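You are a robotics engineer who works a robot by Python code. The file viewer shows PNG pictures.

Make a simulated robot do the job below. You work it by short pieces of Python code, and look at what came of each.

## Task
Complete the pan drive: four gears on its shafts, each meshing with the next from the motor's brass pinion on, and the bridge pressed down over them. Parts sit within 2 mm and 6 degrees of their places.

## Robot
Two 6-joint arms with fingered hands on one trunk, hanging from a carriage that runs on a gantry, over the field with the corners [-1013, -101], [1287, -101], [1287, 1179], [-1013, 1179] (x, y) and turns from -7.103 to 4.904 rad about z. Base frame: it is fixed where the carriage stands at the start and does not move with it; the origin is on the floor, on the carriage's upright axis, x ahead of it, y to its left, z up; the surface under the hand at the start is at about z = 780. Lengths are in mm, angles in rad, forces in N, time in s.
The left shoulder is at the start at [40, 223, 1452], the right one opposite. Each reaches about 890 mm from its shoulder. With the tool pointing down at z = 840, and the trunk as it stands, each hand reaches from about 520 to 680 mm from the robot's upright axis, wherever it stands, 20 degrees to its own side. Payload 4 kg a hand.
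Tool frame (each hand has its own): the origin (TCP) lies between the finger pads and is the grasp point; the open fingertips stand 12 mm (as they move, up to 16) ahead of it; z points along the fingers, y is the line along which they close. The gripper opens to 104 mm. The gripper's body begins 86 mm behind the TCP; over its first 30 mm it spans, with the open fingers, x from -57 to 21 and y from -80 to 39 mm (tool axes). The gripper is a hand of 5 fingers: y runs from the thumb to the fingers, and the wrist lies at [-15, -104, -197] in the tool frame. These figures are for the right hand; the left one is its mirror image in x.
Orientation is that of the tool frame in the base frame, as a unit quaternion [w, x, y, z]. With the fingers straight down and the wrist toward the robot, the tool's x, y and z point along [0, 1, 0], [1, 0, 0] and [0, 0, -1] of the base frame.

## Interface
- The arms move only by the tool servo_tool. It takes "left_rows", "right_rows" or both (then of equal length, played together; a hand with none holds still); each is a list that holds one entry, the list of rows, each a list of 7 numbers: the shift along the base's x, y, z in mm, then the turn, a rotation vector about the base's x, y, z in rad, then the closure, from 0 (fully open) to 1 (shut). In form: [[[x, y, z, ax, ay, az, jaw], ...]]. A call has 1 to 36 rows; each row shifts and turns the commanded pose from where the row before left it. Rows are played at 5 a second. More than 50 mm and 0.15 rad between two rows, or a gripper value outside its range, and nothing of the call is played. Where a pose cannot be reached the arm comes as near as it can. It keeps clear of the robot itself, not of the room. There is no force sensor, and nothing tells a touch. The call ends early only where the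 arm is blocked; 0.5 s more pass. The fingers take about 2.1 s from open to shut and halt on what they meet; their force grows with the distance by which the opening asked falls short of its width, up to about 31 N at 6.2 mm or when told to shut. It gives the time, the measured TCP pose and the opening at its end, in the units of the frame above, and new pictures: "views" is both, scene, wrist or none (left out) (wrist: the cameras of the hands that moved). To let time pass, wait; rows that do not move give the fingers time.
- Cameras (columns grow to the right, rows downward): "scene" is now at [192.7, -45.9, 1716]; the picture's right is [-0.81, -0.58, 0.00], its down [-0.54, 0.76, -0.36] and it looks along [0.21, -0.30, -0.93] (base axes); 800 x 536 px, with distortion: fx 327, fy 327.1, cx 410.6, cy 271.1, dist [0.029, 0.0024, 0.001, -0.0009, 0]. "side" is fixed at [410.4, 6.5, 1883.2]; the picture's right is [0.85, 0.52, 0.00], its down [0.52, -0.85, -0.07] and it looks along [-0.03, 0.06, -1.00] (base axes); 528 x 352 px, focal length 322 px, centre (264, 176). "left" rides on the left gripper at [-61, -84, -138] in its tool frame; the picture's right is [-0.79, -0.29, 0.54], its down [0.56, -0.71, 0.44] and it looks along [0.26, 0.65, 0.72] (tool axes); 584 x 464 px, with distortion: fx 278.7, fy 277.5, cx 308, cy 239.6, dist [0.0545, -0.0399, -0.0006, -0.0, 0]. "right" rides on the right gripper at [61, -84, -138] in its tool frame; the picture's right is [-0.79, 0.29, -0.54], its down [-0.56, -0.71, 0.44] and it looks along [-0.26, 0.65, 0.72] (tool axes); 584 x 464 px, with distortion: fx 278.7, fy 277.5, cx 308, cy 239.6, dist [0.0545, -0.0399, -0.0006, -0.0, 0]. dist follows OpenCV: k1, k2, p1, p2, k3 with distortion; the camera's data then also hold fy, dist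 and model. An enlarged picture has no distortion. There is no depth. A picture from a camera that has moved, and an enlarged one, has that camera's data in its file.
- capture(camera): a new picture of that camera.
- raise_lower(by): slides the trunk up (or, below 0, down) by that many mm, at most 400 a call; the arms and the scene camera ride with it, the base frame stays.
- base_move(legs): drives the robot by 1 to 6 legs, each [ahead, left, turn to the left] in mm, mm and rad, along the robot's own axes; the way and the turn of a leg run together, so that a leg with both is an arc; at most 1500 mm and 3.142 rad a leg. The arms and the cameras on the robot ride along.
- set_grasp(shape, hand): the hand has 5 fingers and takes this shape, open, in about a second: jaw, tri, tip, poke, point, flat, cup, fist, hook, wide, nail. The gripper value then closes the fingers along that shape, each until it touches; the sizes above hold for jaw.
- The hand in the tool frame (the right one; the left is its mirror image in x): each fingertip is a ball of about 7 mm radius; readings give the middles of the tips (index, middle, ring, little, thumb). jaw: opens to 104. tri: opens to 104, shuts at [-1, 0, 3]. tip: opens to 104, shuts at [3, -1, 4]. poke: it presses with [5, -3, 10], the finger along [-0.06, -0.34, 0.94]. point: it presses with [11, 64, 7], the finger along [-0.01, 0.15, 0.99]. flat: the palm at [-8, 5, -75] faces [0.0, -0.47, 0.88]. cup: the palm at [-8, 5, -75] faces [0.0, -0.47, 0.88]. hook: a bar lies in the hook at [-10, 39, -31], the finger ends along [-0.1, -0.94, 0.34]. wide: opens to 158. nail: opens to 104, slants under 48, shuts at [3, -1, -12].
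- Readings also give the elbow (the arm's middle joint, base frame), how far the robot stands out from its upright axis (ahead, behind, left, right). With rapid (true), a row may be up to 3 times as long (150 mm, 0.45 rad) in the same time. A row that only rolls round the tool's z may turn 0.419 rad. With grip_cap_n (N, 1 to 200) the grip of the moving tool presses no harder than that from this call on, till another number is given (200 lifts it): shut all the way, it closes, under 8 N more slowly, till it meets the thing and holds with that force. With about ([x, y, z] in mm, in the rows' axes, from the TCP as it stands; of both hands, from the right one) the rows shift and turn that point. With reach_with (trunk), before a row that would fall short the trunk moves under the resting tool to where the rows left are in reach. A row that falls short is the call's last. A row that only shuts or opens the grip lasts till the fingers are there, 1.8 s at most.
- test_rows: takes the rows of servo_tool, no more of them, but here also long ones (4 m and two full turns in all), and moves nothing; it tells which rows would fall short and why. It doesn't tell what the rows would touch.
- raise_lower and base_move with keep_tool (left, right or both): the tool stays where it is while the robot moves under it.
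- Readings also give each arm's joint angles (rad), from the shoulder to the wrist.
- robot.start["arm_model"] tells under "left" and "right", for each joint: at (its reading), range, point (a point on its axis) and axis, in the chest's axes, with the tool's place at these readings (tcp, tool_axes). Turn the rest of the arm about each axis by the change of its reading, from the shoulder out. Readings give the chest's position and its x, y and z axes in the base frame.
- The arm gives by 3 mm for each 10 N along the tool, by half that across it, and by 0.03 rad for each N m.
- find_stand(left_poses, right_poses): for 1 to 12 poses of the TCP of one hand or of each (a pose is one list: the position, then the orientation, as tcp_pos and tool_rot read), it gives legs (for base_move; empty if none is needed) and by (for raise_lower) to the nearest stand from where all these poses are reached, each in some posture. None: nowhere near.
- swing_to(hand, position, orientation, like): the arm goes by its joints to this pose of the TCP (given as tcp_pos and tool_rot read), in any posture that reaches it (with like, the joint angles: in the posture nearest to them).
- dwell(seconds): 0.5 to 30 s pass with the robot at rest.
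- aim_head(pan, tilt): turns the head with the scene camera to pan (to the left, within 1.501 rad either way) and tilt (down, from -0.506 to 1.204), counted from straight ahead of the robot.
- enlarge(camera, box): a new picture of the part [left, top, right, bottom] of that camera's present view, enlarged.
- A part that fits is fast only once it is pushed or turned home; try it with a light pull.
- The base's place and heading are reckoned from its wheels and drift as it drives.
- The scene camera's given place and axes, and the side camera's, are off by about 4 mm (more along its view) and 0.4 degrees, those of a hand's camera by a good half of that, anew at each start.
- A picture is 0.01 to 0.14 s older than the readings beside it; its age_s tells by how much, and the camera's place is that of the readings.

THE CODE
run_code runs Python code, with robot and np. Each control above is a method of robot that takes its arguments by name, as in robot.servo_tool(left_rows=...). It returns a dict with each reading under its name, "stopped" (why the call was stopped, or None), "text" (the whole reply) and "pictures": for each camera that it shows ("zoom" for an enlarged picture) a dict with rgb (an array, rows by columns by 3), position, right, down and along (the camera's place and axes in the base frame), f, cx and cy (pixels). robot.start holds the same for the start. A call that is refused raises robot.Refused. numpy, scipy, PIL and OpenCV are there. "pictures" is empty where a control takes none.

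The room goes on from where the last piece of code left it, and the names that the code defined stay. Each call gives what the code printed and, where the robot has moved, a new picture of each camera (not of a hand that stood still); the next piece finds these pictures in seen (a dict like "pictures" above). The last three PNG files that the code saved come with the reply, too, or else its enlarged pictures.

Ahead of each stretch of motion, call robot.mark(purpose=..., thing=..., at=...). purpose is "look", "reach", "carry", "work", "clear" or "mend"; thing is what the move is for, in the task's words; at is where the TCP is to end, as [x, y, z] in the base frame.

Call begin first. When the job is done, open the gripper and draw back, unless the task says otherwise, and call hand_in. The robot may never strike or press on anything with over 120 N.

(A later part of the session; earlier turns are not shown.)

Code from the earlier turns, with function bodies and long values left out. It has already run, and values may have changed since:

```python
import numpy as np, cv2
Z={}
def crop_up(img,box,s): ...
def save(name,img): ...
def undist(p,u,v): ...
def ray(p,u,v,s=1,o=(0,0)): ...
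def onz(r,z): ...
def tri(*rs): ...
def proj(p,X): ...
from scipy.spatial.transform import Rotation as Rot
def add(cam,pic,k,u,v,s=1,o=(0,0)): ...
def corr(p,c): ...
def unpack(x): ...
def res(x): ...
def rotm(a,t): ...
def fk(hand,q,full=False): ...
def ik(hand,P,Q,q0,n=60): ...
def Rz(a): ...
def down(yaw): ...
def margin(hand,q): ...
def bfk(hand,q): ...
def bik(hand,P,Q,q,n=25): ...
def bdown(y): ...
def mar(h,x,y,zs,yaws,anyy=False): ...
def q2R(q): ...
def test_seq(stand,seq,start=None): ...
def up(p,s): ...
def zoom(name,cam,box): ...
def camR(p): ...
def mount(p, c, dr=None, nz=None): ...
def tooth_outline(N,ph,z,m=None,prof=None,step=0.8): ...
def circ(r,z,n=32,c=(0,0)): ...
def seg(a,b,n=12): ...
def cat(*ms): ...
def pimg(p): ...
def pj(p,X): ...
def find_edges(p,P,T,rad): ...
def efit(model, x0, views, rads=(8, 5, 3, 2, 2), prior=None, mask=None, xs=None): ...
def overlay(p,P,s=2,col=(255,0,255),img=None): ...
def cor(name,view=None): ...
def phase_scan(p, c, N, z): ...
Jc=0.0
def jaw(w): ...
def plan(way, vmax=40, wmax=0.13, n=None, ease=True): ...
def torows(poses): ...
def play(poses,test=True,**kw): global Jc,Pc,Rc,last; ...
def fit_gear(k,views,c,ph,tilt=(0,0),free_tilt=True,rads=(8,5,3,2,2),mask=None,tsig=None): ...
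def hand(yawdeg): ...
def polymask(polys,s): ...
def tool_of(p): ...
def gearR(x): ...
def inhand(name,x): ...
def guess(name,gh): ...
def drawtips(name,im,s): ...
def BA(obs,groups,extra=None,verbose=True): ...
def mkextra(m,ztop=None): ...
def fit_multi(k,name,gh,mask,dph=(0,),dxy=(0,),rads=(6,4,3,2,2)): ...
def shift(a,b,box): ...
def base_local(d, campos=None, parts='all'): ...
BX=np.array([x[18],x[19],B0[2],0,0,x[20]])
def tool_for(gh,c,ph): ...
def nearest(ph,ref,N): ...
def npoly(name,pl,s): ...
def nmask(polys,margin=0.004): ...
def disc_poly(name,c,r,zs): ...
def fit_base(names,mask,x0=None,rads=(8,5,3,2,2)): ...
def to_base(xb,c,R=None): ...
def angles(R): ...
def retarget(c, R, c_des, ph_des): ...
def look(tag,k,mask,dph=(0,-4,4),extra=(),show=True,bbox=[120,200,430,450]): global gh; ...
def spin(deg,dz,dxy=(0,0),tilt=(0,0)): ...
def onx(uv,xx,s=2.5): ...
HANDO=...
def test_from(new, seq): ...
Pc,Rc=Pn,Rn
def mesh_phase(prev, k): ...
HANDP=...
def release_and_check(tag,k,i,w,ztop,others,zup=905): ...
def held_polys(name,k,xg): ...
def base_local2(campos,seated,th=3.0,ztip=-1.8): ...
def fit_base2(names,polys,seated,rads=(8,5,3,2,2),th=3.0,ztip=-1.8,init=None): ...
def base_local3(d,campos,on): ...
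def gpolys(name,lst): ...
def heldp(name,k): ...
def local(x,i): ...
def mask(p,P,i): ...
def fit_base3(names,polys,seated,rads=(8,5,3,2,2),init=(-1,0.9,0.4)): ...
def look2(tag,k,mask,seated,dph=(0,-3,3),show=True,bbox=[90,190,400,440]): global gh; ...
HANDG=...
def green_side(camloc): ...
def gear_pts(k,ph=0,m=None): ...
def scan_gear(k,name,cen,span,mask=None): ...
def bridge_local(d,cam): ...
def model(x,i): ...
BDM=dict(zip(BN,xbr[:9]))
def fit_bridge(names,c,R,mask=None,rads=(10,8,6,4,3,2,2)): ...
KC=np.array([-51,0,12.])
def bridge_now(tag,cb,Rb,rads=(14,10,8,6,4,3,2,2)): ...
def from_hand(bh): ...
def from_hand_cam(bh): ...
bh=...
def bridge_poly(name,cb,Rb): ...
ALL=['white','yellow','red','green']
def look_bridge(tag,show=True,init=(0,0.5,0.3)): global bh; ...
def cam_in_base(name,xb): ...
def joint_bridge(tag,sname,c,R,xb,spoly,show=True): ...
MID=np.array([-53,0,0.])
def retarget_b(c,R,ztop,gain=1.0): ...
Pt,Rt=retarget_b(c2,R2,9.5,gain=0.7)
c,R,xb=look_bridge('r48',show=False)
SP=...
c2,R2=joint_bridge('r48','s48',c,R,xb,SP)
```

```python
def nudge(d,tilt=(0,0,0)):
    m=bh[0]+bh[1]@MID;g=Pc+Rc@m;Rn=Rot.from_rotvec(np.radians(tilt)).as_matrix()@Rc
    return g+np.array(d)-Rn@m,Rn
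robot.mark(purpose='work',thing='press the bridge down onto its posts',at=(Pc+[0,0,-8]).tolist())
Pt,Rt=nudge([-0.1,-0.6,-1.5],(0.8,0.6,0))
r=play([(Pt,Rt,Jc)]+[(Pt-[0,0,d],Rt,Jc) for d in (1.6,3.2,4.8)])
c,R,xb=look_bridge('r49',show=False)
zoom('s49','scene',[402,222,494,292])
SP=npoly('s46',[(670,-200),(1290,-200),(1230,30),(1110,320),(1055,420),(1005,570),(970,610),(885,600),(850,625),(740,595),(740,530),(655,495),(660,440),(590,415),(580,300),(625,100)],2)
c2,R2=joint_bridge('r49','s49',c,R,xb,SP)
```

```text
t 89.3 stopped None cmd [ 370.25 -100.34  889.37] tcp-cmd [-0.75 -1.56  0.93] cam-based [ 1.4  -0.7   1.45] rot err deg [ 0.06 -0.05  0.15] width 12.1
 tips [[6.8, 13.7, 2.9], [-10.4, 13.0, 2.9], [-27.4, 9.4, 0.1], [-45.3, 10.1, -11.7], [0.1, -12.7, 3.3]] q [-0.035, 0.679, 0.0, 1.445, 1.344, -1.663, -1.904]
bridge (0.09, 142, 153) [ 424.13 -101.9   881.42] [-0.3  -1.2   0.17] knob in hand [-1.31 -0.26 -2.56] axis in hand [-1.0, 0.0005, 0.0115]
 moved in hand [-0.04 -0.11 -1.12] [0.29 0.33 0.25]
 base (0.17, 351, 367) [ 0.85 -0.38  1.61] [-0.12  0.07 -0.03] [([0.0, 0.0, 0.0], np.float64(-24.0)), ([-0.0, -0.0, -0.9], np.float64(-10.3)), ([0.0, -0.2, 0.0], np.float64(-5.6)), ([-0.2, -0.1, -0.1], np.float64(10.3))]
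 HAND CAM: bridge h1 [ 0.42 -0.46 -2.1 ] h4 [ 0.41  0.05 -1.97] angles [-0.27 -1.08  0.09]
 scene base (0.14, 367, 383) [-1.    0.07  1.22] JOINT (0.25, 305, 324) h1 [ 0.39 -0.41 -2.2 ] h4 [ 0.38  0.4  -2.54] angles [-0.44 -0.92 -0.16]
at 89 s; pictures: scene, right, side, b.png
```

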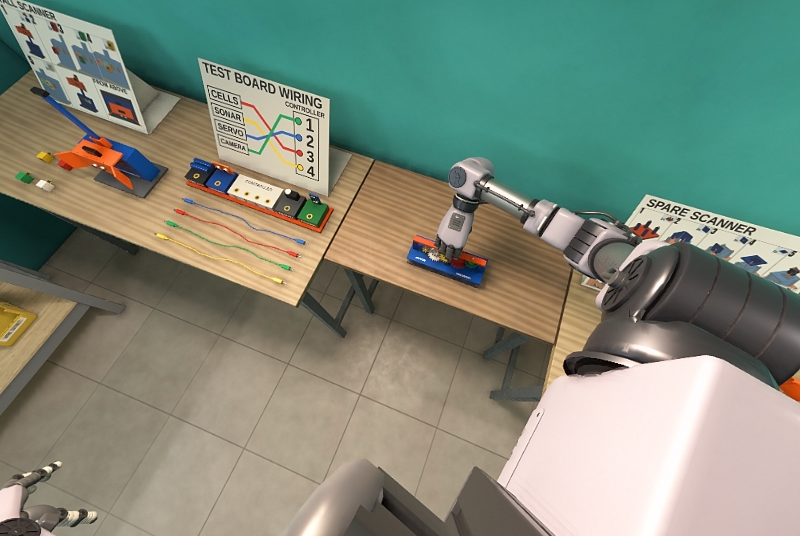

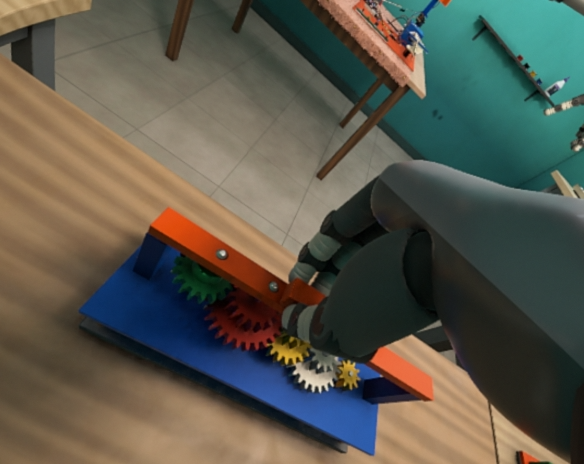

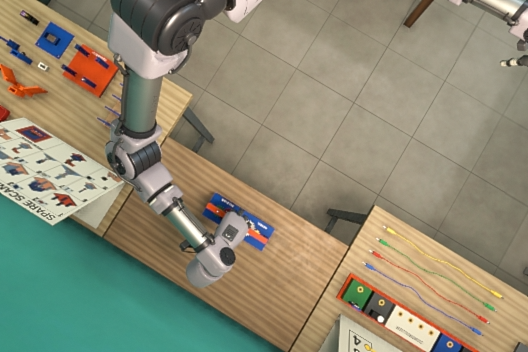

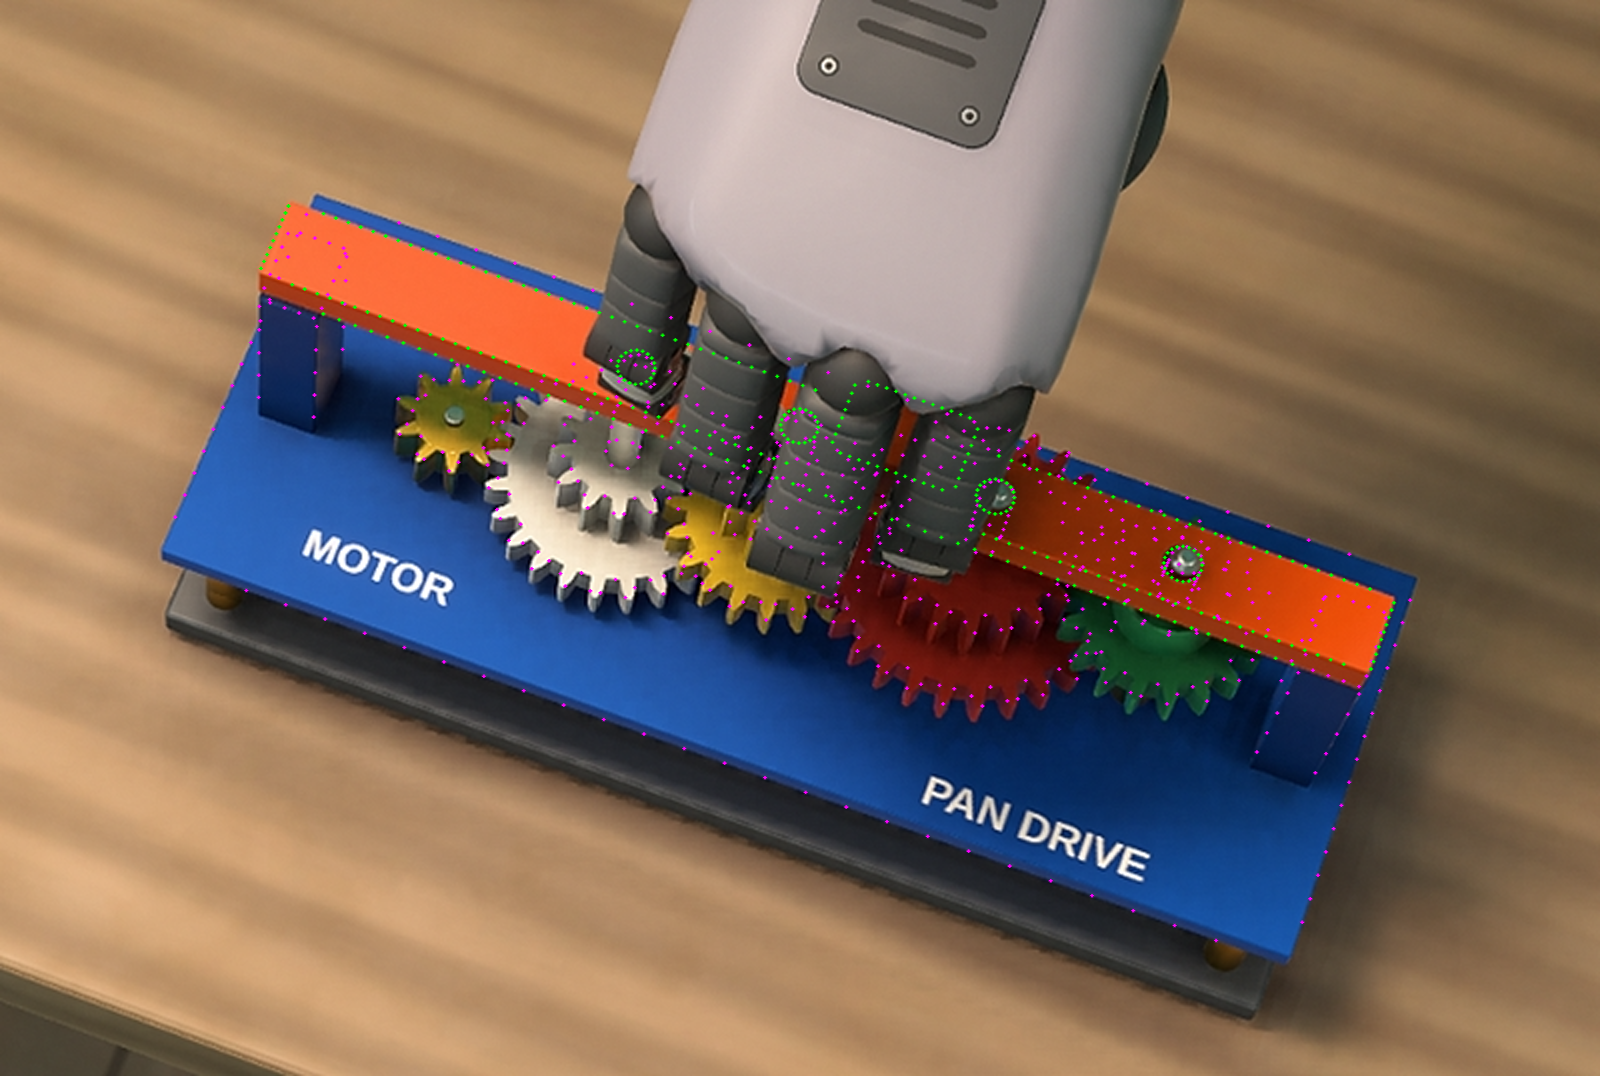

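```python
a=zoom('r49_p2','right',[120,205,200,285]);b=zoom('r49_p1','right',[355,345,445,415])
save('a.png',np.hstack([up(a,1.5),up(b,1.5)]))
a=zoom('s49_p1','scene',[400,228,436,256]);b=zoom('s49_p2','scene',[462,250,498,278])
save('b.png',np.hstack([a['rgb'],b['rgb']]))
```

```text
at 89 s; pictures: a.png, b.png
```

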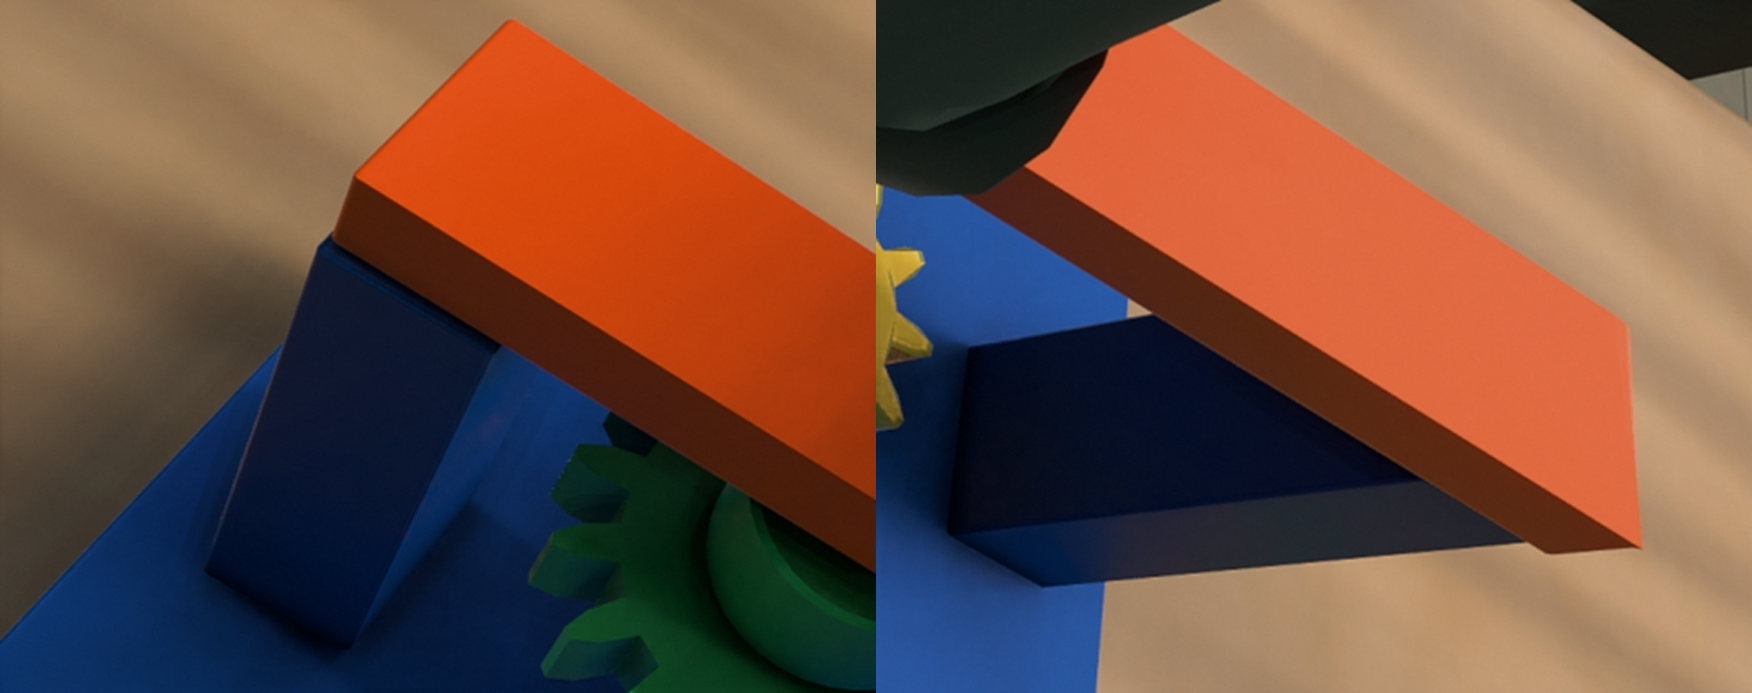

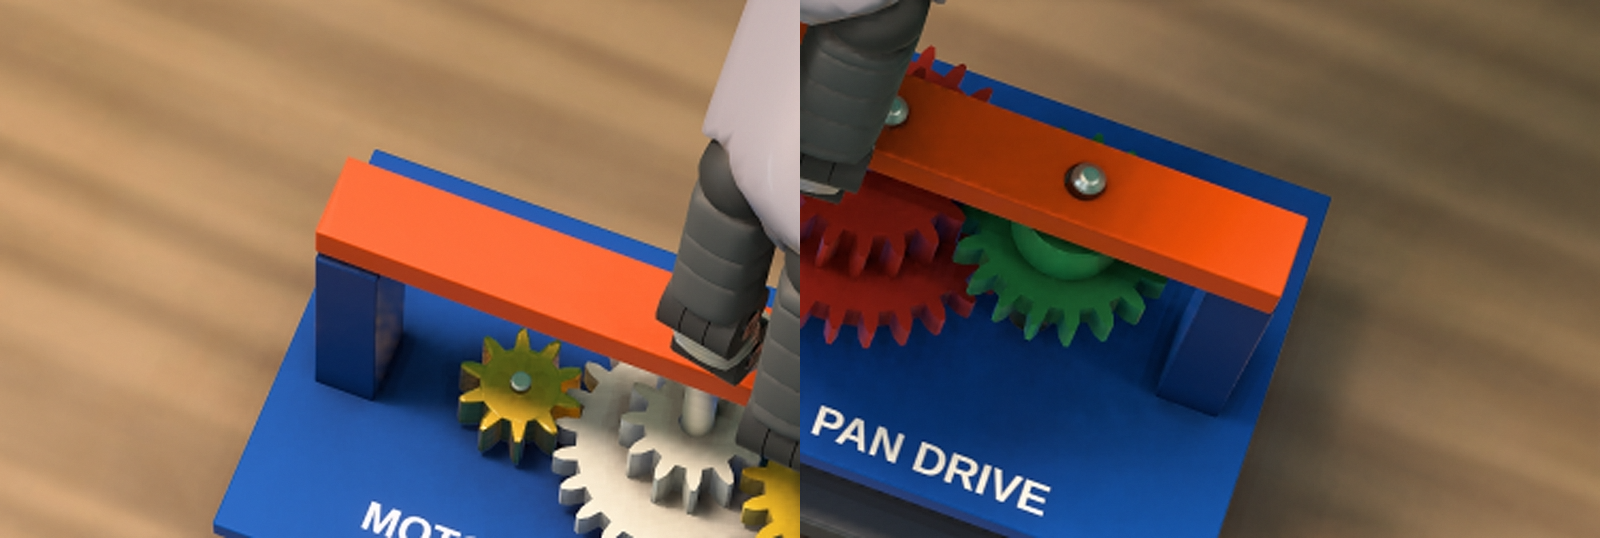

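```python
Pp=Pc.copy()
Pt,Rt=nudge([-0.3,0,0],(0.5,0,0.2))
r=play([(Pt,Rt,jaw(3)),(Pt,Rt,jaw(3))]+[(Pt-[0,0,d],Rt,jaw(3)) for d in (1.5,3,4.5,6,7,7)],grip_cap_n=30)
c,R,xb=look_bridge('r50',show=False,init=(0.5,-0.4,1.2))
zoom('s50','scene',[402,222,494,292])
c2,R2=joint_bridge('r50','s50',c,R,xb,SP,show=False)
a=zoom('r50_p2','right',[120,205,200,285]);b=zoom('r50_p1','right',[355,345,445,415])
save('a.png',np.hstack([up(a,1.5),up(b,1.5)]))
a=zoom('s50_p1','scene',[400,228,436,256]);b=zoom('s50_p2','scene',[462,250,498,278])
save('b.png',np.hstack([a['rgb'],b['rgb']]))
```

```text
t 91.0 stopped None cmd [ 369.95 -100.42  882.37] tcp-cmd [ 0.15 -2.58  5.63] cam-based [-0.22 -1.45  3.44] rot err deg [ 0.25 -0.29  0.29] width 10.9
 tips [[6.8, 13.7, 2.9], [-10.4, 13.0, 2.9], [-27.4, 8.4, 0.5], [-44.8, 8.6, -11.7], [-0.5, -11.0, 1.7]] q [-0.024, 0.674, 0.0, 1.426, 1.347, -1.672, -1.925]
bridge (0.12, 139, 151) [ 422.03 -100.94  877.33] [-0.51 -0.92 -0.05] knob in hand [-0.91  1.22 -2.82] axis in hand [-1.0, -0.0084, 0.0099]
 moved in hand [ 0.4   1.48 -0.26] [ 0.37 -0.1   0.51]
 base (0.21, 242, 273) [-0.65  0.26 -1.49] [-0.05  0.06 -0.09] [([0.0, -0.2, -0.1], np.float64(-20.3)), ([4.3, -0.0, -0.9], np.float64(-8.2)), ([2.1, 0.0, 1.0], np.float64(-4.8)), ([-0.3, -0.0, -0.1], np.float64(10.3))]
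 HAND CAM: bridge h1 [-0.19 -0.15 -3.09] h4 [-0.19  0.63 -3.34] angles [-0.42 -0.87 -0.11]
 scene base (0.12, 368, 383) [-0.93  0.17  1.22] JOINT (0.25, 300, 320) h1 [-0.08 -0.21 -3.02] h4 [-0.08  0.48 -3.12] angles [-0.38 -0.95 -0.03]
at 91 s; pictures: scene, side, a.png, b.png
```

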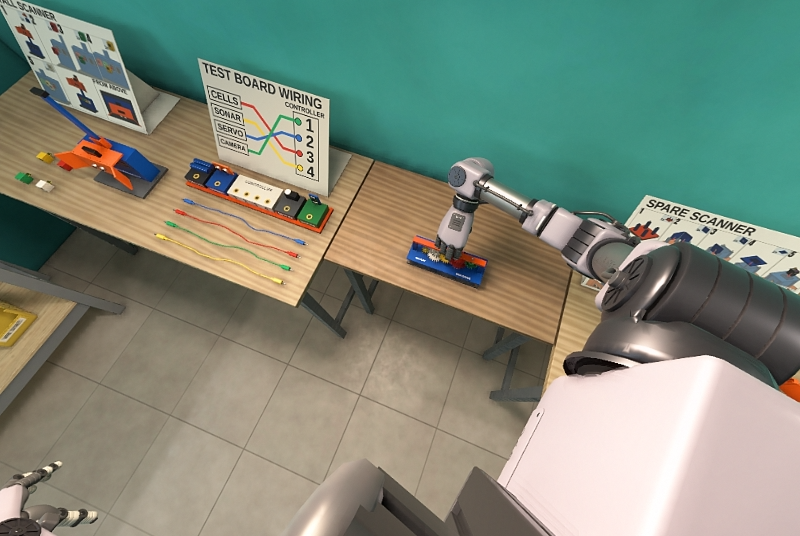

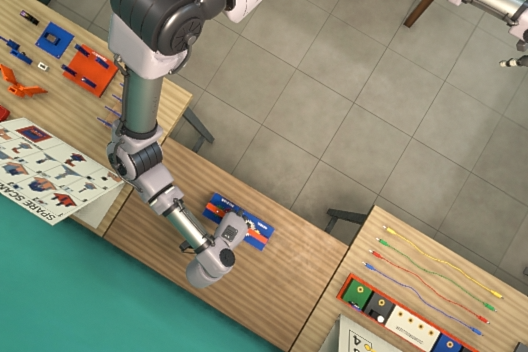

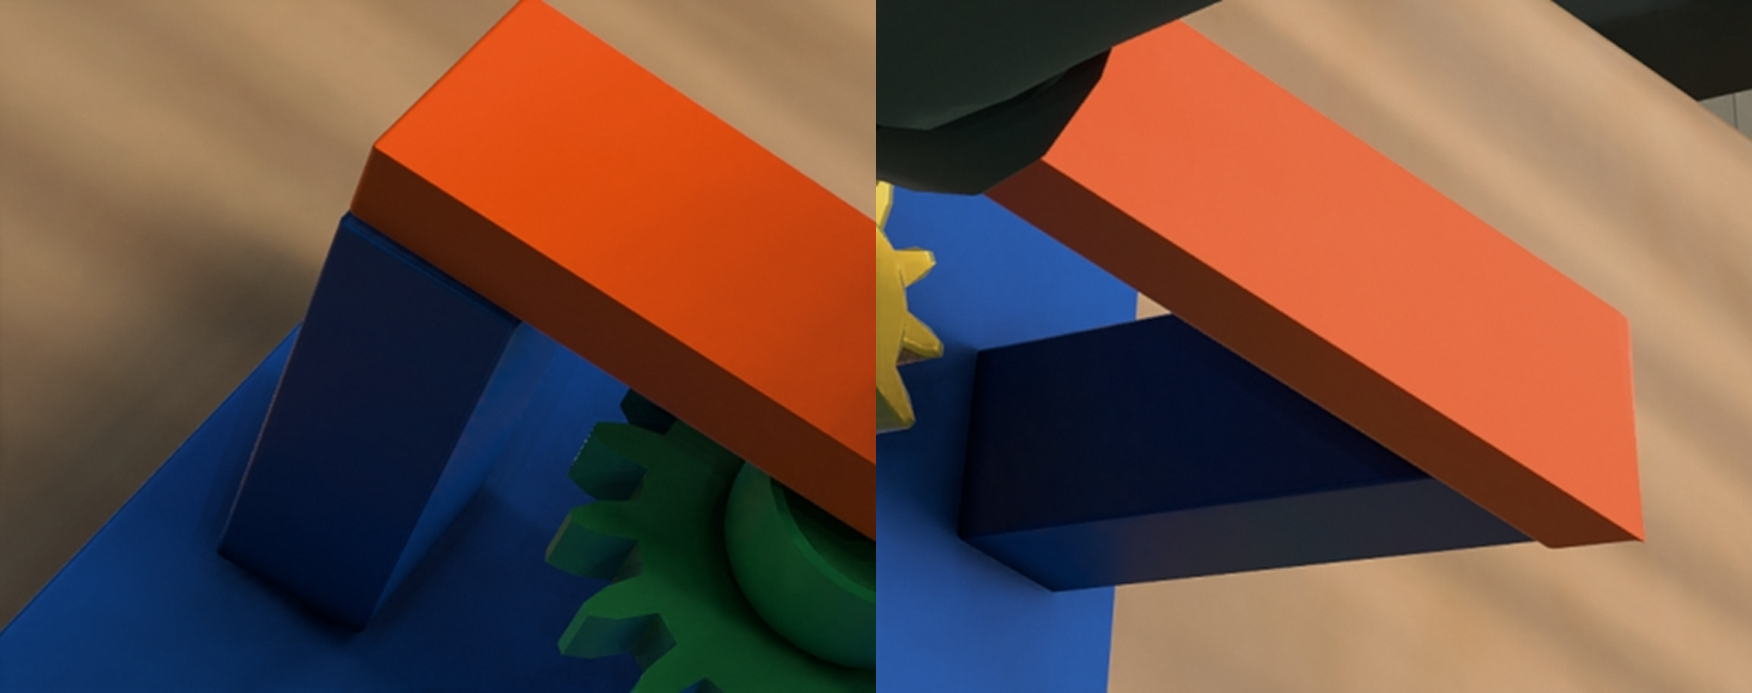

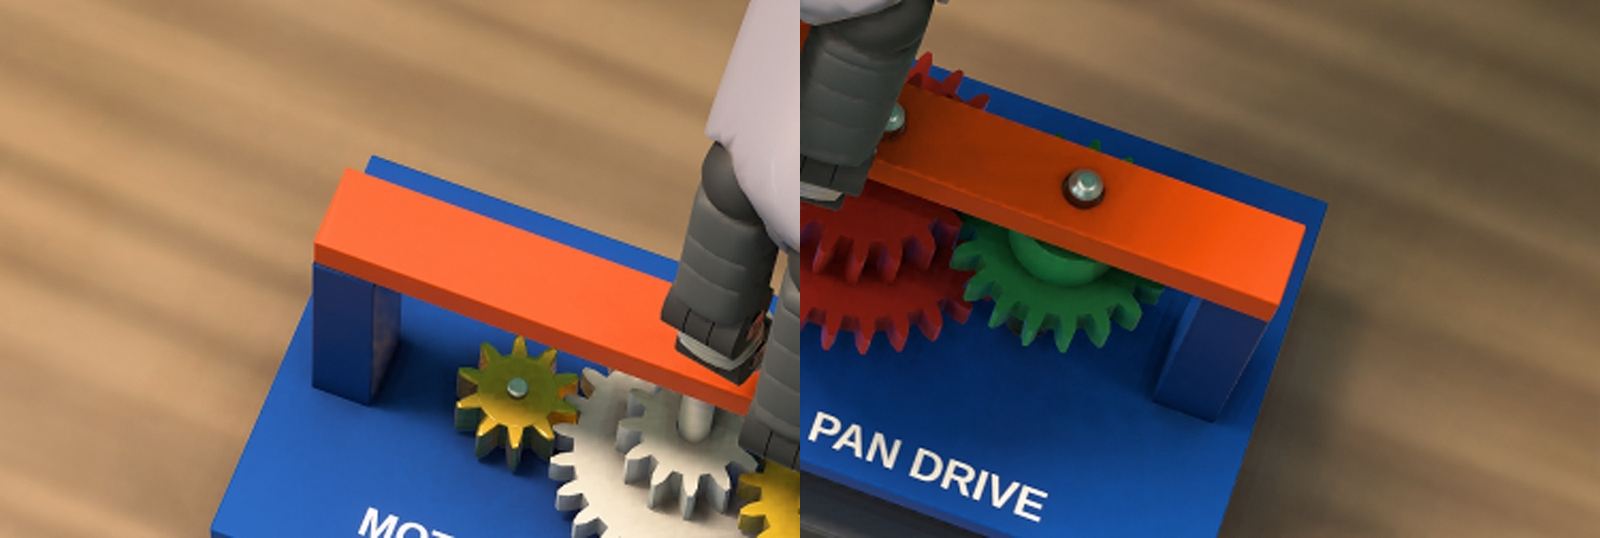

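```python
robot.mark(purpose='work',thing='bridge: light pull to check the fit',at=[370,-100.4,890.3])
P0_=Pc.copy()
r=play([(P0_+[0,0,d],Rc,Jc) for d in (2,4,6,7,7.9,7.9)])
c,R,xb=look_bridge('r51',show=False,init=(0.3,-0.4,0.8))
zoom('s51','scene',[402,222,494,292])
c2,R2=joint_bridge('r51','s51',c,R,xb,SP,show=False)
a=zoom('r51_p2','right',[120,205,200,285]);b=zoom('r51_p1','right',[355,345,445,415])
save('a.png',np.hstack([up(a,1.5),up(b,1.5)]))
```

```text
t 92.3 stopped None cmd [ 369.95 -100.42  890.27] tcp-cmd [ 0.05 -2.98 -0.97] cam-based [-0.32 -2.35 -1.36] rot err deg [0.02 0.06 0.07] width 10.1
 tips [[6.6, 13.1, 4.1], [-10.2, 13.9, 4.3], [-25.8, 6.6, -0.5], [-44.8, 8.6, -11.7], [-0.5, -11.0, 1.7]] q [-0.028, 0.681, 0.0, 1.431, 1.353, -1.669, -1.915]
bridge (0.1, 137, 148) [ 421.96 -102.27  878.75] [-0.42 -0.92  0.11] knob in hand [-1.23  1.26 -1.83] axis in hand [-1.0, -0.0025, 0.0076]
 moved in hand [-0.32  0.03  1.  ] [-0.13 -0.12 -0.34]
 base (0.16, 344, 365) [-0.75 -1.13  0.01] [-0.07  0.13 -0.03] [([0.0, -0.3, 0.0], np.float64(-20.2)), ([3.2, -0.0, -0.1], np.float64(-7.4)), ([-0.0, -0.2, 0.1], np.float64(-5.6)), ([-0.2, -0.0, -0.1], np.float64(10.3))]
 HAND CAM: bridge h1 [-0.16 -0.09 -3.16] h4 [-0.16  0.65 -3.27] angles [-0.4  -0.85 -0.02]
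 scene base (0.11, 353, 370) [-1.01  0.16  1.21] JOINT (0.25, 297, 317) h1 [-0.04 -0.2  -3.04] h4 [-0.05  0.46 -3.  ] angles [-0.36 -1.02  0.05]
at 92 s; pictures: scene, side, a.png
```

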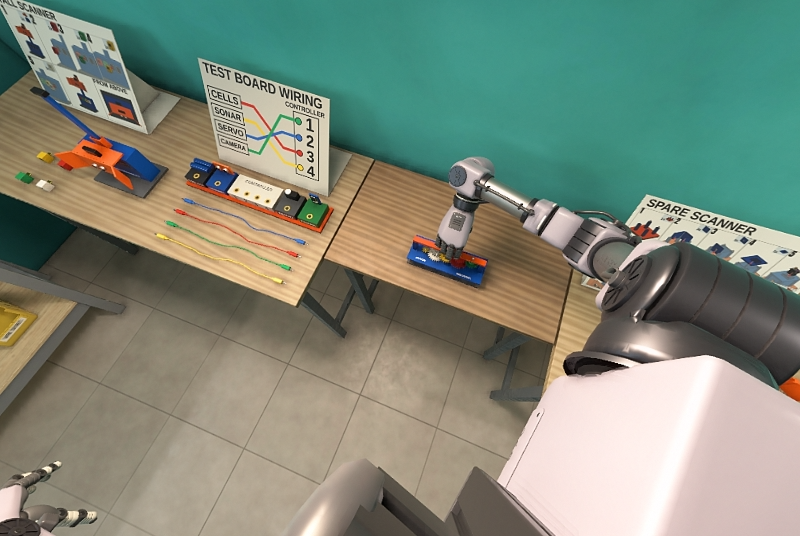

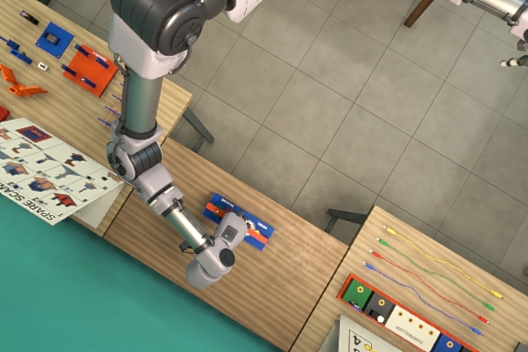

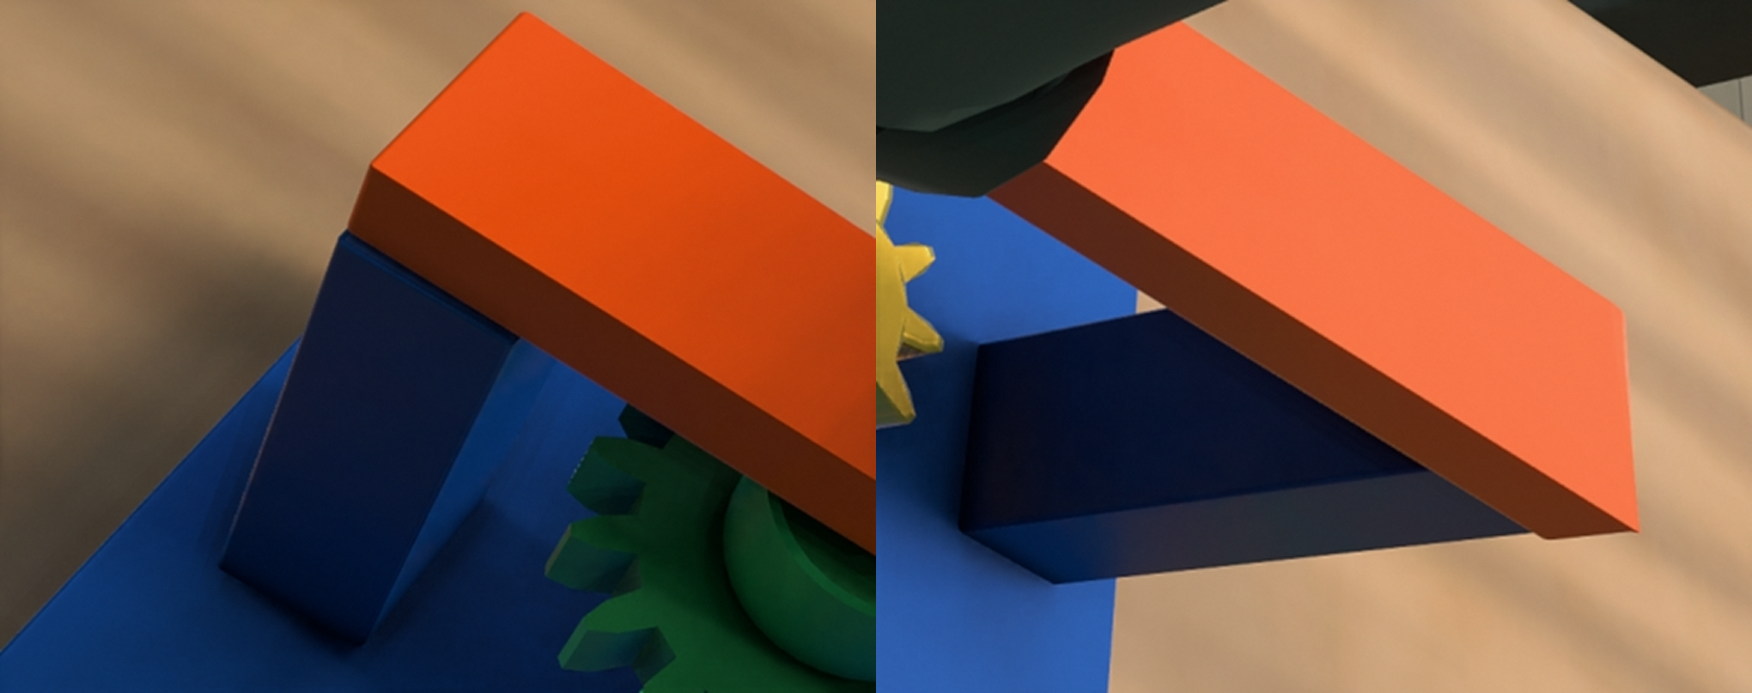

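```python
P0_=Pc.copy()
r=play([(P0_+[0,0,d],Rc,Jc) for d in (1.1,2.2,2.2)])
c,R,xb=look_bridge('r52',show=False,init=(0,-0.6,0.4))
zoom('s52','scene',[402,222,494,292])
c2,R2=joint_bridge('r52','s52',c,R,xb,SP,show=False)
a=zoom('r52_p2','right',[120,205,200,285]);b=zoom('r52_p1','right',[355,345,445,415])
save('a.png',np.hstack([up(a,1.5),up(b,1.5)]))
```

```text
t 93.0 stopped None cmd [ 369.95 -100.42  892.47] tcp-cmd [ 0.05 -2.48 -2.67] cam-based [ 0.38 -1.85 -2.06] rot err deg [0.02 0.06 0.07] width 10.0
 tips [[6.6, 13.1, 4.1], [-10.2, 13.9, 4.3], [-25.8, 6.6, -0.5], [-44.8, 8.6, -11.7], [-0.6, -10.9, 2.1]] q [-0.03, 0.681, 0.0, 1.435, 1.353, -1.669, -1.911]
bridge (0.1, 139, 148) [ 422.73 -101.79  880.05] [-0.39 -1.2   0.15] knob in hand [-1.29  1.24 -1.62] axis in hand [-0.9999, -0.0016, 0.0083]
 moved in hand [-0.06 -0.02  0.2 ] [ 0.29  0.04 -0.05]
 base (0.17, 351, 372) [ 0.03 -0.58  1.29] [-0.33  0.14  0.01] [([0.0, -0.2, -0.0], np.float64(-20.3)), ([0.0, -0.0, 4.4], np.float64(-1.4)), ([-0.0, -0.2, 0.0], np.float64(-5.7)), ([-0.2, -0.0, -0.1], np.float64(10.3))]
 HAND CAM: bridge h1 [-0.16 -0.14 -3.14] h4 [-0.16  0.61 -3.2 ] angles [-0.4  -0.87  0.01]
 scene base (0.12, 357, 375) [-1.    0.55  1.43] JOINT (0.24, 297, 316) h1 [-0.05 -0.19 -3.09] h4 [-0.05  0.48 -3.01] angles [-0.36 -1.02  0.09]
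at 93 s; pictures: scene, side, a.png
```

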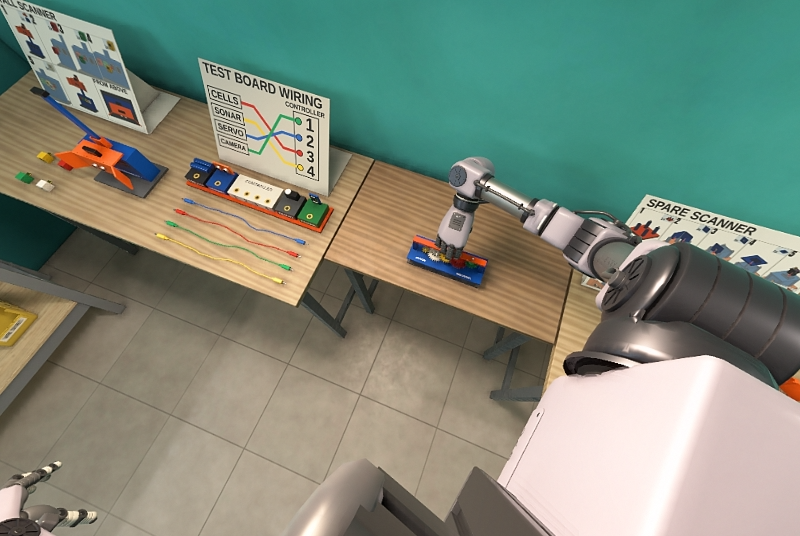

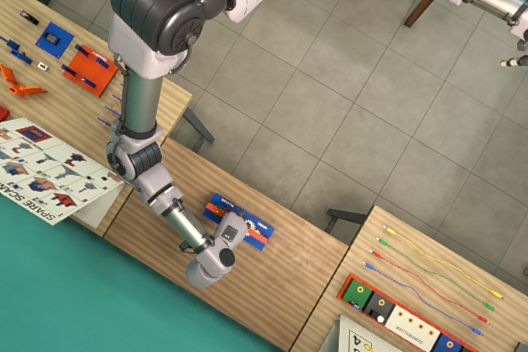

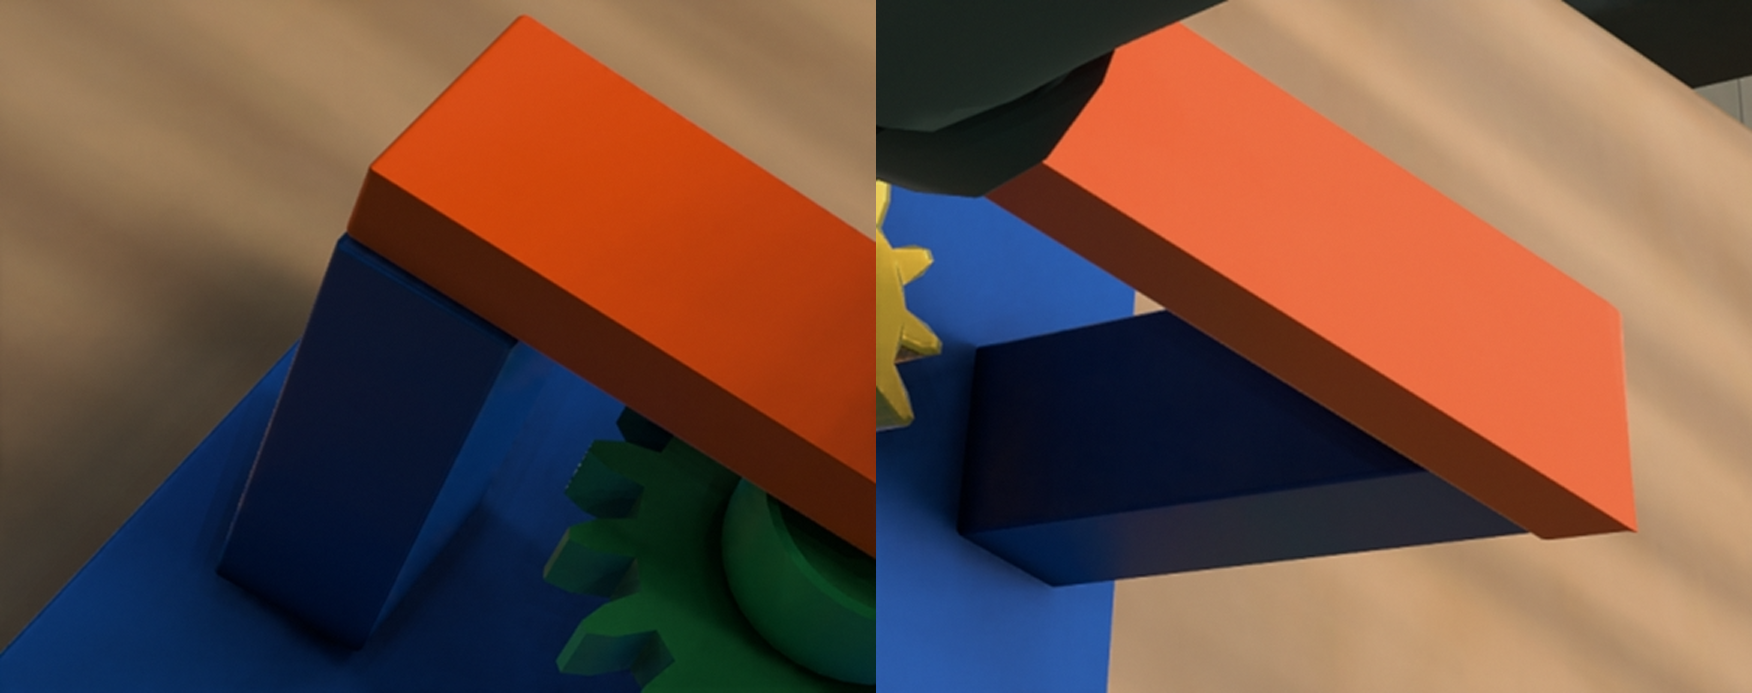

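```python
robot.mark(purpose='clear',thing='bridge, pan drive finished',at=[370,-101,1000])
P0_=Pc+[0,-0.8,-2.0]
poses=[(P0_,Rc,Jc),(P0_,Rc,jaw(36))]+[(P0_+[0,0,d],Rc,jaw(w)) for d,w in ((6,44),(22,55),(46,66),(72,77),(95,88),(110,97),(112,104))]
r=play(poses)
zoom('sF','scene',[402,222,494,292]);save('b.png',up(Z['sF'],2))
zoom('dF','side',[195,185,285,255])
zoom('rF','right',[95,255,345,464]);save('a.png',up(Z['rF'],2.6))
```

```text
t 96.3 stopped None cmd [ 369.95 -101.22 1002.47] tcp-cmd [-1.35 -1.58  0.23] cam-based [-0.22 -1.45  1.54] rot err deg [0.13 0.06 0.07] width 80.7
 tips [[10.3, 46.6, 4.0], [-9.4, 46.8, 3.8], [-30.1, 46.6, 0.6], [-52.6, 43.9, -14.3], [-0.3, -48.2, 2.8]] q [-0.162, 1.011, 0.0, 1.775, 1.693, -1.571, -1.662]
at 98 s; pictures: scene, right, side, b.png, a.png
```

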